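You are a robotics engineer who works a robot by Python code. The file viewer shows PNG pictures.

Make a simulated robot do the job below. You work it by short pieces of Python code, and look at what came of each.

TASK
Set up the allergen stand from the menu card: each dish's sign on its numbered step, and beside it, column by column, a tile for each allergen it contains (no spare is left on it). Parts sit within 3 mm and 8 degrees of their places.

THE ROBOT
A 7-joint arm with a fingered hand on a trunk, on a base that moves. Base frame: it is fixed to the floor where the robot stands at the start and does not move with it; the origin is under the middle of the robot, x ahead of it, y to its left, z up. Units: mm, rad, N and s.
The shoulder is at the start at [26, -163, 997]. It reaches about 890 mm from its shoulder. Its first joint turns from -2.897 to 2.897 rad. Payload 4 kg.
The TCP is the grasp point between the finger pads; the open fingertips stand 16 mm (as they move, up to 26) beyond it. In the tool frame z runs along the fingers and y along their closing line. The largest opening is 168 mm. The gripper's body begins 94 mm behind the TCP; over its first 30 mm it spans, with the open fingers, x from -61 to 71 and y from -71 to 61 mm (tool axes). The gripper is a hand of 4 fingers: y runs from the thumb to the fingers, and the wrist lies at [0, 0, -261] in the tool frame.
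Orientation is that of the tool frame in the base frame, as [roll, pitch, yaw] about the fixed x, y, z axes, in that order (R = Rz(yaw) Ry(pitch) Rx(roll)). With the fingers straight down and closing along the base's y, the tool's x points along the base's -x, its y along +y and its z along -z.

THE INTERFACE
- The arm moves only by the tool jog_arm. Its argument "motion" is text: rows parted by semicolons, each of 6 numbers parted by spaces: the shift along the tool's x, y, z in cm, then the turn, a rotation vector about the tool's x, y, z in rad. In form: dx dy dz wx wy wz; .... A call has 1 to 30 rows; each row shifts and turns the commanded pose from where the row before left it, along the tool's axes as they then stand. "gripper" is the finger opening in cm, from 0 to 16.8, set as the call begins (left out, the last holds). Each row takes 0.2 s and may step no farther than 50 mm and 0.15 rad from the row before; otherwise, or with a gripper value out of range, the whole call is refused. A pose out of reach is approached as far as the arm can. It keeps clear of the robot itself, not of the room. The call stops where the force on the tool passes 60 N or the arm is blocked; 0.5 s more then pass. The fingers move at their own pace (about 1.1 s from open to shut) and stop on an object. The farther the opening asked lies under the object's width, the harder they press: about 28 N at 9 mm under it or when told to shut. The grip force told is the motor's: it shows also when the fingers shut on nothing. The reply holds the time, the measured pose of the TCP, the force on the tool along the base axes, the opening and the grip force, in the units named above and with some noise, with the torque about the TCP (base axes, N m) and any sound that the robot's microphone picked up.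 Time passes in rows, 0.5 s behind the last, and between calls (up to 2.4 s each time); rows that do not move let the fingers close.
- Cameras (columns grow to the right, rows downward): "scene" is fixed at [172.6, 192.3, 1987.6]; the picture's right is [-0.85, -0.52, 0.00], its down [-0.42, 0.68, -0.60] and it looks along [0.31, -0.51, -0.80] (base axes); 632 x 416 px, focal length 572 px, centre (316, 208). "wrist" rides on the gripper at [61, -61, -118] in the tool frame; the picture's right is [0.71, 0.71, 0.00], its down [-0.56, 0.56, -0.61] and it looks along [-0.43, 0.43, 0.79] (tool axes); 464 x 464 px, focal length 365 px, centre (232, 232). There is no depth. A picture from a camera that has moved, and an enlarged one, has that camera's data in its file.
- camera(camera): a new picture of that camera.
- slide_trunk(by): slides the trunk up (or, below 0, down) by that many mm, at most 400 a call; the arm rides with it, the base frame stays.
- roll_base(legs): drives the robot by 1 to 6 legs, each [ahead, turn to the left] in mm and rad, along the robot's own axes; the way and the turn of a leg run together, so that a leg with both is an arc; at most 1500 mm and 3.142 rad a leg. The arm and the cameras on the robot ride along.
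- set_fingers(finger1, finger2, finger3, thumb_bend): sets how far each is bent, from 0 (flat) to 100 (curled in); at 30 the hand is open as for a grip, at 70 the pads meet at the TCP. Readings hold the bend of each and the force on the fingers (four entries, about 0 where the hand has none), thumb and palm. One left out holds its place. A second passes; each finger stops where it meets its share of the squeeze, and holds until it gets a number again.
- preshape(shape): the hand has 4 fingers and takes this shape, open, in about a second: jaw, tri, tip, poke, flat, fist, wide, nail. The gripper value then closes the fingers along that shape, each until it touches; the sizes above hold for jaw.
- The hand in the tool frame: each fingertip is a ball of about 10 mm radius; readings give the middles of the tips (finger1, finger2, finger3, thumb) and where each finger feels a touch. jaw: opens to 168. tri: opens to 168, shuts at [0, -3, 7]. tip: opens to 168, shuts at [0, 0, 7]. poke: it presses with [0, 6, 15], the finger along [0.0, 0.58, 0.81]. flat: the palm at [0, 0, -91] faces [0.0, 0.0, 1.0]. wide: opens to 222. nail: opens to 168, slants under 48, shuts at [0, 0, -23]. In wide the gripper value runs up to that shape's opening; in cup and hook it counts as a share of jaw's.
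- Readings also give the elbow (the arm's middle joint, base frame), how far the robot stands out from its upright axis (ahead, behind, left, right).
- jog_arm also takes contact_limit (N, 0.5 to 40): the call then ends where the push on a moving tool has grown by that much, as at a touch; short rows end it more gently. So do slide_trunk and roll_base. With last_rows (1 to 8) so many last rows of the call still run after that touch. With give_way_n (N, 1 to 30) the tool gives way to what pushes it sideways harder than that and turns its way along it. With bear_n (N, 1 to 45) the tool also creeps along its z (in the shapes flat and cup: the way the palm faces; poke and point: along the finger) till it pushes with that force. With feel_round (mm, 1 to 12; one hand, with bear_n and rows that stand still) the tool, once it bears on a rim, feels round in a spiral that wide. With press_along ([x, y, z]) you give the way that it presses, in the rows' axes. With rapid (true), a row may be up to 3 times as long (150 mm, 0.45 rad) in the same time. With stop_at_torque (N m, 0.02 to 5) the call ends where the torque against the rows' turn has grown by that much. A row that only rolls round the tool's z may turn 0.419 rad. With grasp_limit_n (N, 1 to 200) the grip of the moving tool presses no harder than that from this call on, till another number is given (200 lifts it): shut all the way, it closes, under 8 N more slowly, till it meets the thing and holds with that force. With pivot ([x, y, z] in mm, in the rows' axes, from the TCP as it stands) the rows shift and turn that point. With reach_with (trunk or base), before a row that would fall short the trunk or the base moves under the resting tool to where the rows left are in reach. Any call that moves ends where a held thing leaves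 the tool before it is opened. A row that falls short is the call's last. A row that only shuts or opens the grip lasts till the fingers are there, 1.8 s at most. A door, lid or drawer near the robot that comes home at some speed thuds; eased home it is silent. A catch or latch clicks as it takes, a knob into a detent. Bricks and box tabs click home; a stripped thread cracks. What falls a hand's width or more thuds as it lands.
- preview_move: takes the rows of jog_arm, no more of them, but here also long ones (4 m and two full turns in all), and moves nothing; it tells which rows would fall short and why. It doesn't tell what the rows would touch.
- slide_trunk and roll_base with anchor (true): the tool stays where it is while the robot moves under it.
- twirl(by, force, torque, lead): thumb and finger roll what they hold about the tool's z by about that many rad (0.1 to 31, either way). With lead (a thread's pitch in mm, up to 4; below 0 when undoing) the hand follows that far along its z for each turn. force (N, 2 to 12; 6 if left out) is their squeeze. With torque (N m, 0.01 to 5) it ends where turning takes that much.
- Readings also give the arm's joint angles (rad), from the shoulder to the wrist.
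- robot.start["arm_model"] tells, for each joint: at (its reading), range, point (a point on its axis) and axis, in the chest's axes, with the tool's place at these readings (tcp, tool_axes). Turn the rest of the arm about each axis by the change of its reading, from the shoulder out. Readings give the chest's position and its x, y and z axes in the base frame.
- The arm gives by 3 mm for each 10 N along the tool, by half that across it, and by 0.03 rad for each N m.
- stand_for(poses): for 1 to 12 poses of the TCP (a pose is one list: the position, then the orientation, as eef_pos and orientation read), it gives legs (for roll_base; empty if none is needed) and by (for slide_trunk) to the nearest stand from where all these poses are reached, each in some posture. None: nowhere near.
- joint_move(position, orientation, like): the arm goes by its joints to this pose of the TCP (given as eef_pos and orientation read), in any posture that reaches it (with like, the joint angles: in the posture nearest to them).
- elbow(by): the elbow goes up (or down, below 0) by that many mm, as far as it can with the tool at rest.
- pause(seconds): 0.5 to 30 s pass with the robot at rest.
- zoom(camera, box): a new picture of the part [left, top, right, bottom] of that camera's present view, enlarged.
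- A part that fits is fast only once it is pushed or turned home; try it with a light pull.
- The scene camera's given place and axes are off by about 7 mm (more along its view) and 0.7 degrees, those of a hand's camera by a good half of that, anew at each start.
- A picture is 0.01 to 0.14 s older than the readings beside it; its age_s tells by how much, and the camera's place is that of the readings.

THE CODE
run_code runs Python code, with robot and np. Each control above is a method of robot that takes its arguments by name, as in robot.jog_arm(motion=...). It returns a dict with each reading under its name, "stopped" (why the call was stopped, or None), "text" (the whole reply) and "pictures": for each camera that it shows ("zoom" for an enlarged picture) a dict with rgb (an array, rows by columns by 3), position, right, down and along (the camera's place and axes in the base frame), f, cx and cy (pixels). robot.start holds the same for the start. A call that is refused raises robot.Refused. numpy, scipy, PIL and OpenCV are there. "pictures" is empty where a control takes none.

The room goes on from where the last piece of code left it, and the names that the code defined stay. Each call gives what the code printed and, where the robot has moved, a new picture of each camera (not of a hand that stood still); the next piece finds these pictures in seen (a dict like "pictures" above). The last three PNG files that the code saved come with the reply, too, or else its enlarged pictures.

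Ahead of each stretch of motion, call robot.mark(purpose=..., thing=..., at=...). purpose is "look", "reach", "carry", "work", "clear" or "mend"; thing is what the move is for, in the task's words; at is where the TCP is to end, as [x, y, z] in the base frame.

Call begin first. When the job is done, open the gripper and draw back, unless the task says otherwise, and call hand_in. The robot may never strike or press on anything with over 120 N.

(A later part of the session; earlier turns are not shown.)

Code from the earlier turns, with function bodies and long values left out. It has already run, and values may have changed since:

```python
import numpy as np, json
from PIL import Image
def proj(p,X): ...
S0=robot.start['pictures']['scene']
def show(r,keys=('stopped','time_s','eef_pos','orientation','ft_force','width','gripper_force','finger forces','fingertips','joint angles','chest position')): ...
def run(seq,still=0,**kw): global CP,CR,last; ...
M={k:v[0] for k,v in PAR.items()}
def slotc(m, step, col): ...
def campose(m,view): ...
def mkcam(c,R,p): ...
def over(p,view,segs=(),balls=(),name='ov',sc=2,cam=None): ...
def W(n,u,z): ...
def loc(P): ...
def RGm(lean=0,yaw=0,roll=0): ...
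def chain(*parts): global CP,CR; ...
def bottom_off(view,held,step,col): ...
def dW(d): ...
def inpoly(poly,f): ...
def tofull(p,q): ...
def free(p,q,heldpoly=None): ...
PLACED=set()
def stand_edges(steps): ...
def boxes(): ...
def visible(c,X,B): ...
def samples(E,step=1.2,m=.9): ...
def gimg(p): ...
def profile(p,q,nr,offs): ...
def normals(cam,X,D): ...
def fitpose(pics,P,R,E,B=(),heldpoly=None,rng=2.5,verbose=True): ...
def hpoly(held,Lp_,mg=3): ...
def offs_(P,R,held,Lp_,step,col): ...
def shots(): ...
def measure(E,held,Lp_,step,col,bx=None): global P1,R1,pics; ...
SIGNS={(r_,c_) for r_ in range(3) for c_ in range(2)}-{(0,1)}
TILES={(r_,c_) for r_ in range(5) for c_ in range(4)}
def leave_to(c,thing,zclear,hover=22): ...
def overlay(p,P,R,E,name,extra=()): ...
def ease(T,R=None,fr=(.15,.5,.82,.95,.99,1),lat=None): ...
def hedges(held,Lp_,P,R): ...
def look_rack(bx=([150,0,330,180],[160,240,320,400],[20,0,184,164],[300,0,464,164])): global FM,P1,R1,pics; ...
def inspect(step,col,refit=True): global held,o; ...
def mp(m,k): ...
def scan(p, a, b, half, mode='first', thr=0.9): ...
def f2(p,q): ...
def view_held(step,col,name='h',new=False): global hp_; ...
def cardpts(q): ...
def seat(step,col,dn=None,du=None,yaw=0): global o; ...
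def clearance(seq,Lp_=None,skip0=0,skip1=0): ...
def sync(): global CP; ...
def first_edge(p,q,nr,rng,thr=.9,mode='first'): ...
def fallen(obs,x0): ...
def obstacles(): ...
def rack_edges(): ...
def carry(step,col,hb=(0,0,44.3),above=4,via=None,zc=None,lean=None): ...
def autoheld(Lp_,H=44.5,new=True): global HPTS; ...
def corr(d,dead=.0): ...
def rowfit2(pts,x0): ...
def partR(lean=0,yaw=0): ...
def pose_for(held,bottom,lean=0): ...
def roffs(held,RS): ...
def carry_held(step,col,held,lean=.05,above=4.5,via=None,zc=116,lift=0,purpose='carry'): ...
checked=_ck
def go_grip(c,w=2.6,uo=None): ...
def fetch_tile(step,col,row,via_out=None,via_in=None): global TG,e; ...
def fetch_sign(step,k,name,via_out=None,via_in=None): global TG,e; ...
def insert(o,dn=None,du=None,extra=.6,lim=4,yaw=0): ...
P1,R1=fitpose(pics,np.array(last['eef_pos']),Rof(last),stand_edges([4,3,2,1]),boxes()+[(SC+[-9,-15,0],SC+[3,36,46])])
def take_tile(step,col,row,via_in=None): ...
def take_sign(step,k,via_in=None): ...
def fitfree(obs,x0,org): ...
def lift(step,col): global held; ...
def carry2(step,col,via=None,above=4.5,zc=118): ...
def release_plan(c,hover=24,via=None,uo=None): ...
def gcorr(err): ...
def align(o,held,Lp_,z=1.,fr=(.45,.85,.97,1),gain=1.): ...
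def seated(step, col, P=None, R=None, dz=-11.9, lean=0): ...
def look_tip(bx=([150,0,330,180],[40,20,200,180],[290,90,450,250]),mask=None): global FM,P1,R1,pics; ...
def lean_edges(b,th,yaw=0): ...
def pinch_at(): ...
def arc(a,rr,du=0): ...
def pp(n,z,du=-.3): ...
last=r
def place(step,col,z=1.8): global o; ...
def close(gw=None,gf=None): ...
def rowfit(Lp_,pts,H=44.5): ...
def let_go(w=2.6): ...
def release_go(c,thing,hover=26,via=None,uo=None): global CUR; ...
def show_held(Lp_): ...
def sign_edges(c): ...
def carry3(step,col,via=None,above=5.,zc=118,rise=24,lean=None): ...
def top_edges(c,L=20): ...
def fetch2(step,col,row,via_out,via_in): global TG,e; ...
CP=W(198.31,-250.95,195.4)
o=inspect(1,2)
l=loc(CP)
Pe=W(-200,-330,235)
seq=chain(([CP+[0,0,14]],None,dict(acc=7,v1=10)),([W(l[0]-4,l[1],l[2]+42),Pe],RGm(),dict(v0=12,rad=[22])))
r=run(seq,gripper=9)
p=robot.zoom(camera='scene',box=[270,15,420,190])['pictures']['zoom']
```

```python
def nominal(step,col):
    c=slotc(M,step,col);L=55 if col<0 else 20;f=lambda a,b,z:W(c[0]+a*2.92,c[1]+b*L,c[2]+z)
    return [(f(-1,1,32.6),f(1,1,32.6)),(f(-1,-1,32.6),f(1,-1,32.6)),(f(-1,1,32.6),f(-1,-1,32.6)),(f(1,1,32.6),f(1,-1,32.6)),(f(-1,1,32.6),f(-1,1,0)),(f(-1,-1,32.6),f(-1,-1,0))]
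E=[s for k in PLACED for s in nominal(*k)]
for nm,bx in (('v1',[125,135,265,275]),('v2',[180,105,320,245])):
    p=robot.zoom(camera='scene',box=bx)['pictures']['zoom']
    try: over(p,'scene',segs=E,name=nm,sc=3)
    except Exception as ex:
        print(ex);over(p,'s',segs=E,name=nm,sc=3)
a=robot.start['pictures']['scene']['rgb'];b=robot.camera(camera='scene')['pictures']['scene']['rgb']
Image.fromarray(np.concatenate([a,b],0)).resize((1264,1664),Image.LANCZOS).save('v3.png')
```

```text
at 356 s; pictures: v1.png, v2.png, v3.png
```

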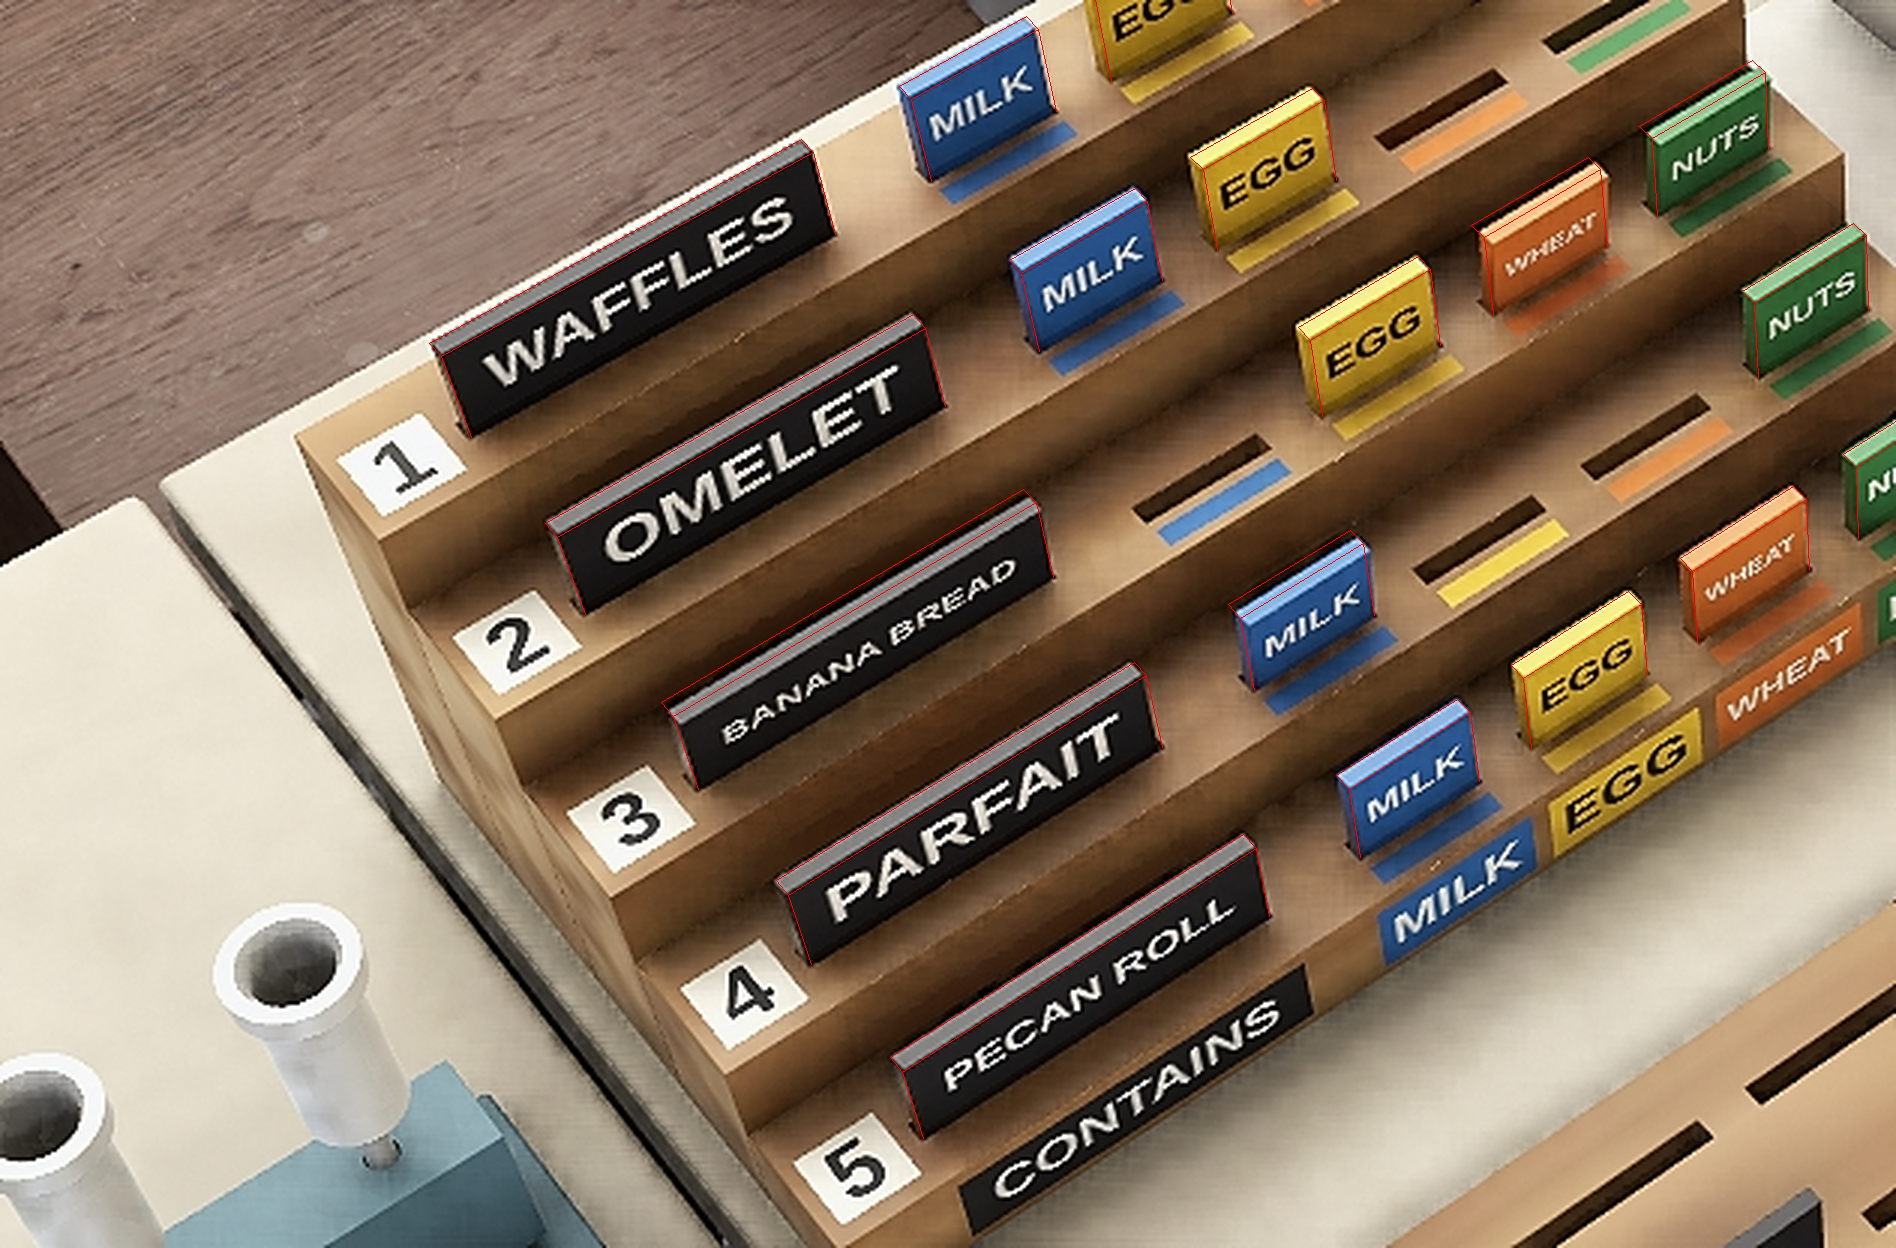

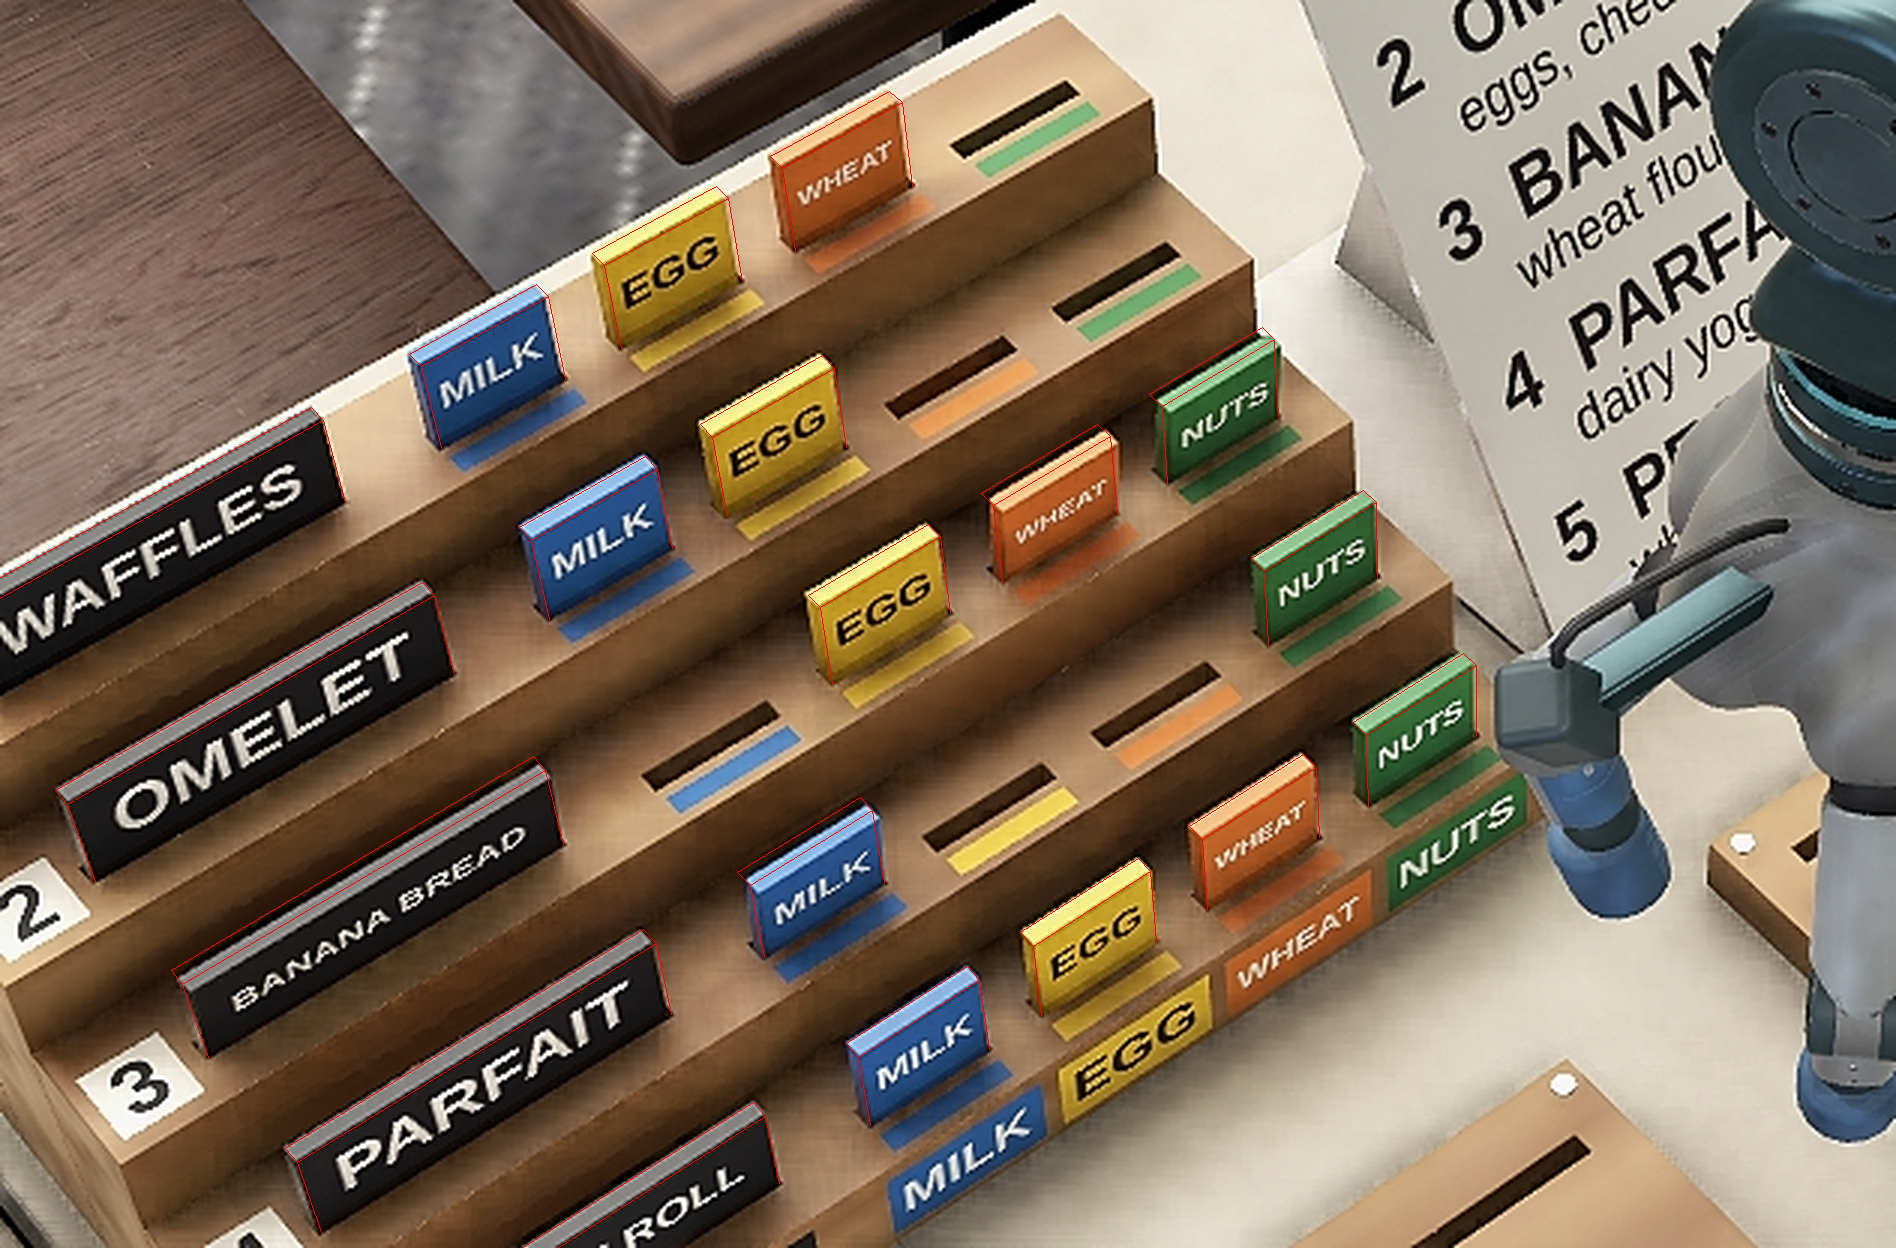

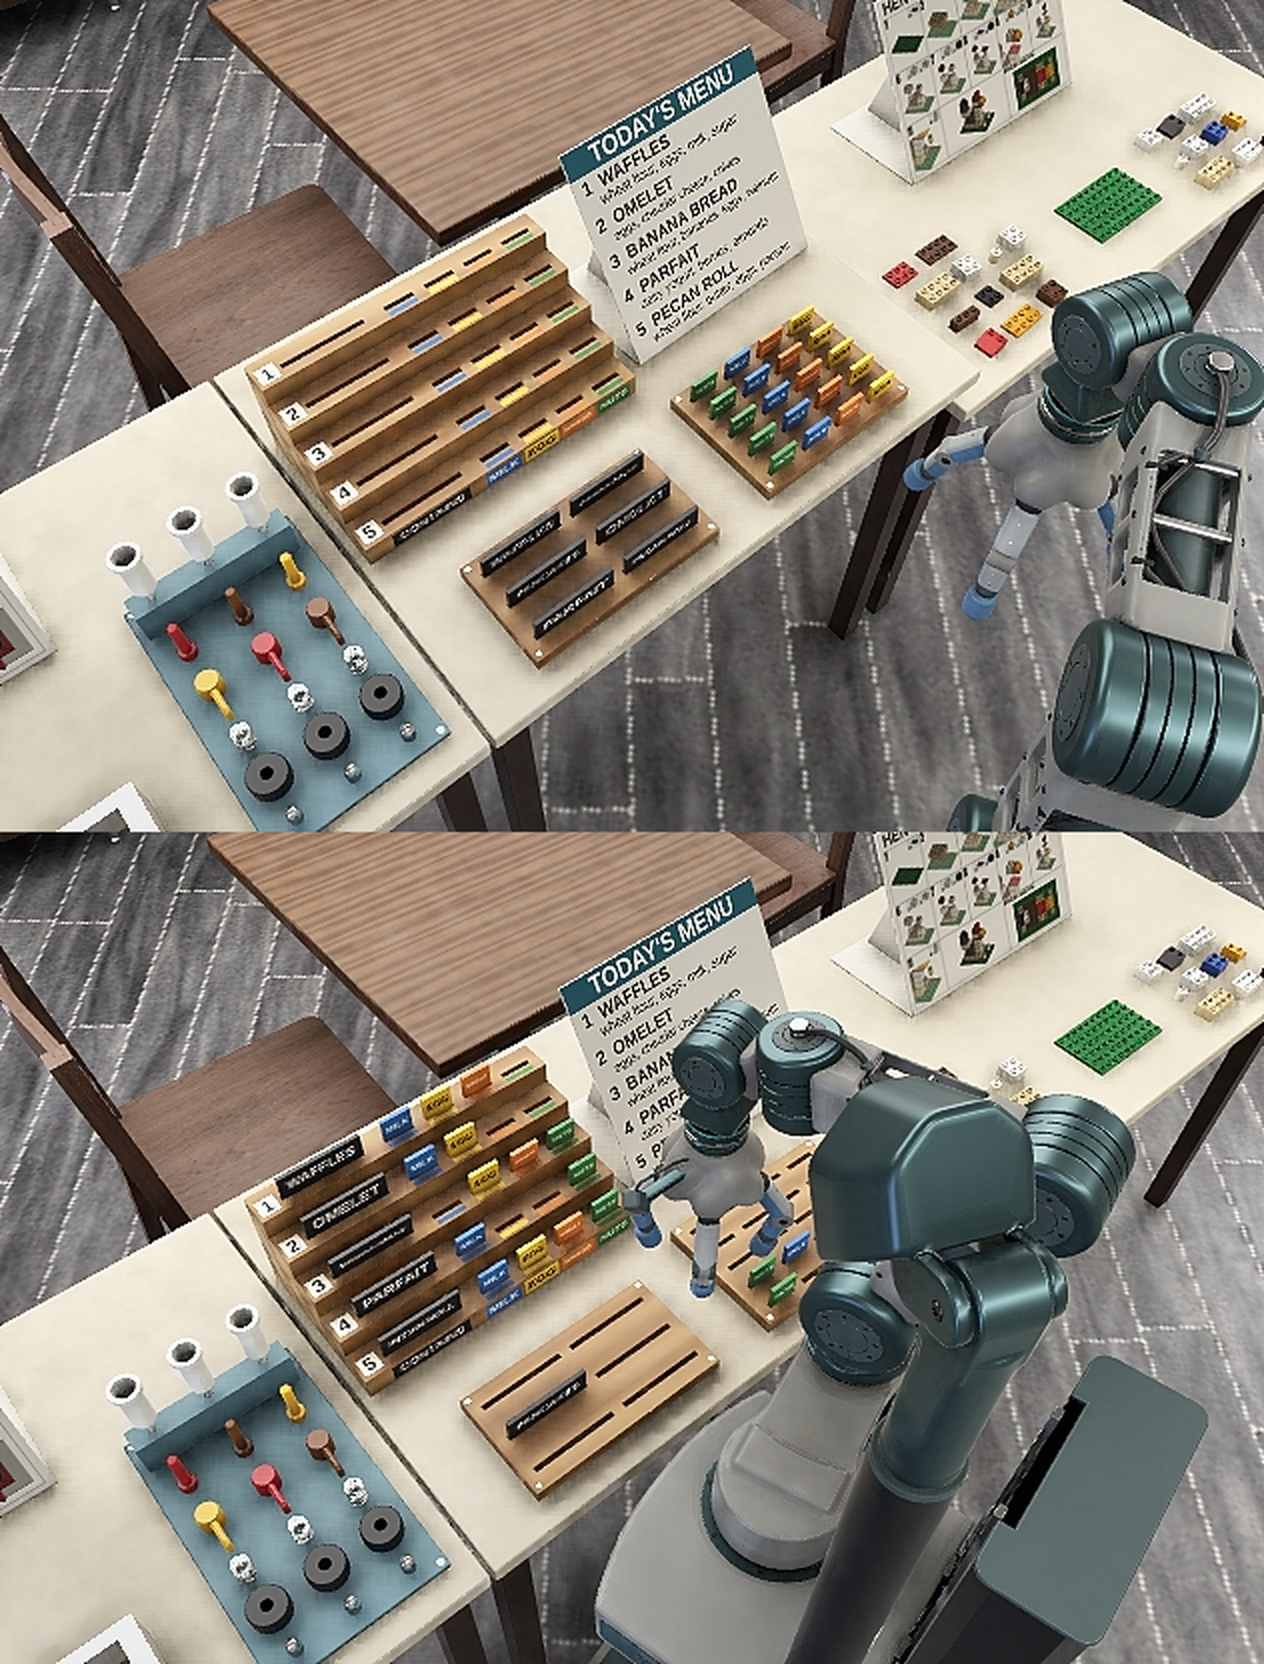

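```python
def leaned(step,col,th,dz=0):
    c=slotc(M,step,col);L=55 if col<0 else 20
    ax=np.array([-np.sin(th),0,np.cos(th)]);nn=np.array([np.cos(th),0,np.sin(th)]);m=c+[-.65,0,0]
    f=lambda a,b,z:W(*(m+nn*a*2.92+[0,b*L,0]+ax*z))
    h=32.6+dz+3*np.sin(th)
    return [(f(-1,1,h),f(1,1,h)),(f(-1,-1,h),f(1,-1,h)),(f(-1,1,h),f(-1,-1,h)),(f(1,1,h),f(1,-1,h)),(f(-1,1,h),f(-1,1,0)),(f(-1,-1,h),f(-1,-1,0)),(f(1,1,h),f(1,1,0))]
cam0=mkcam(*campose(M,'scene'),dict(f=S0['f'],cx=S0['cx'],cy=S0['cy']))
ims=[]
for k in ((3,-1),(3,2),(3,3),(4,0)):
    q=proj(cam0,W(*(slotc(M,*k)+[0,0,16])))[0];hw_=28 if k[1]<0 else 19
    p=robot.zoom(camera='scene',box=[int(q[0]-hw_),int(q[1]-hw_*.658),int(q[0]+hw_),int(q[1]+hw_*.658)])['pictures']['zoom']
    over(p,'scene',segs=leaned(*k,np.radians(4.8)),name='t',sc=2);ims.append(Image.open('t.png').resize((948,624),Image.LANCZOS))
im=Image.new('RGB',(1896,1248))
for i,a in enumerate(ims): im.paste(a,(948*(i%2),624*(i//2)))
im.save('lean.png')
```

```text
at 356 s; pictures: t.png, lean.png
```

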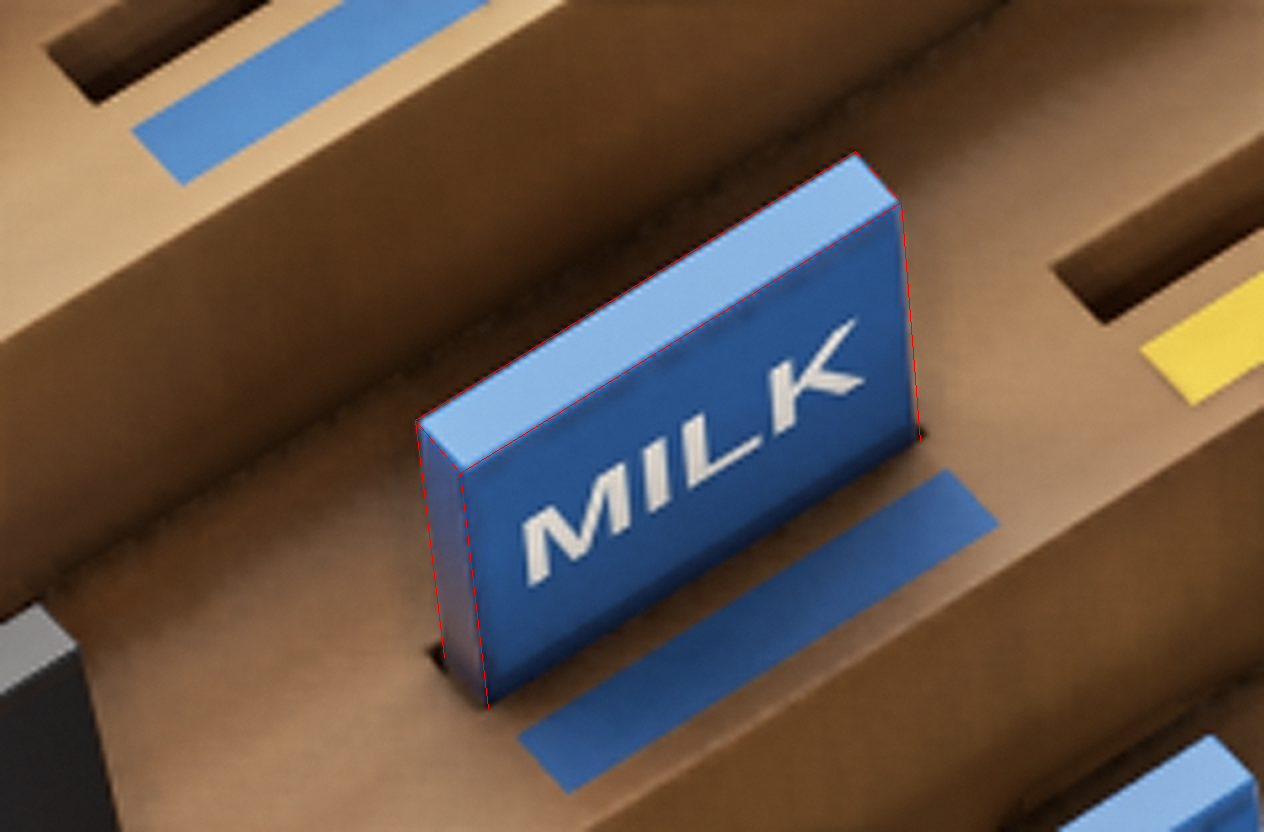

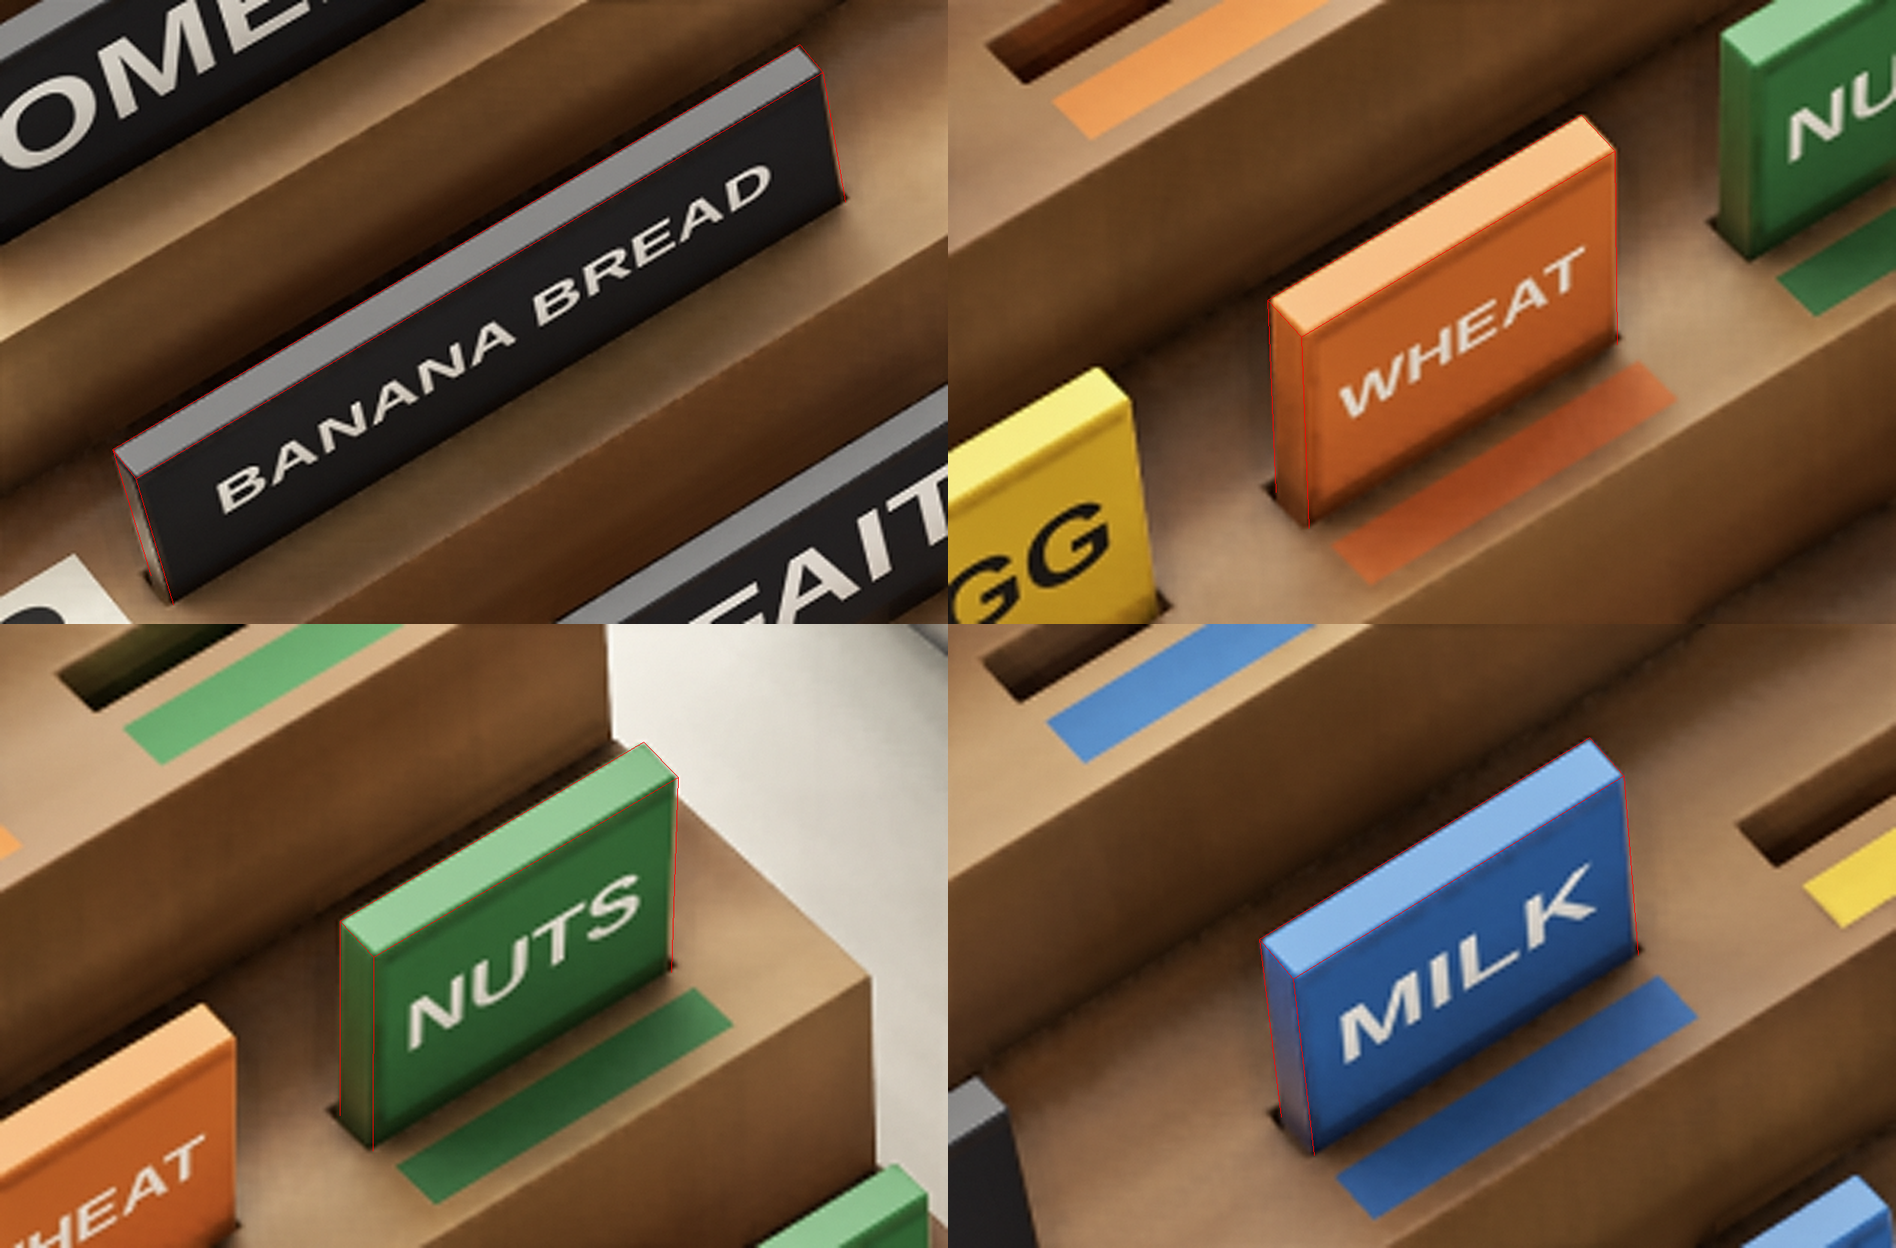

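Request:
hand_in()

```text
Handed in.
```

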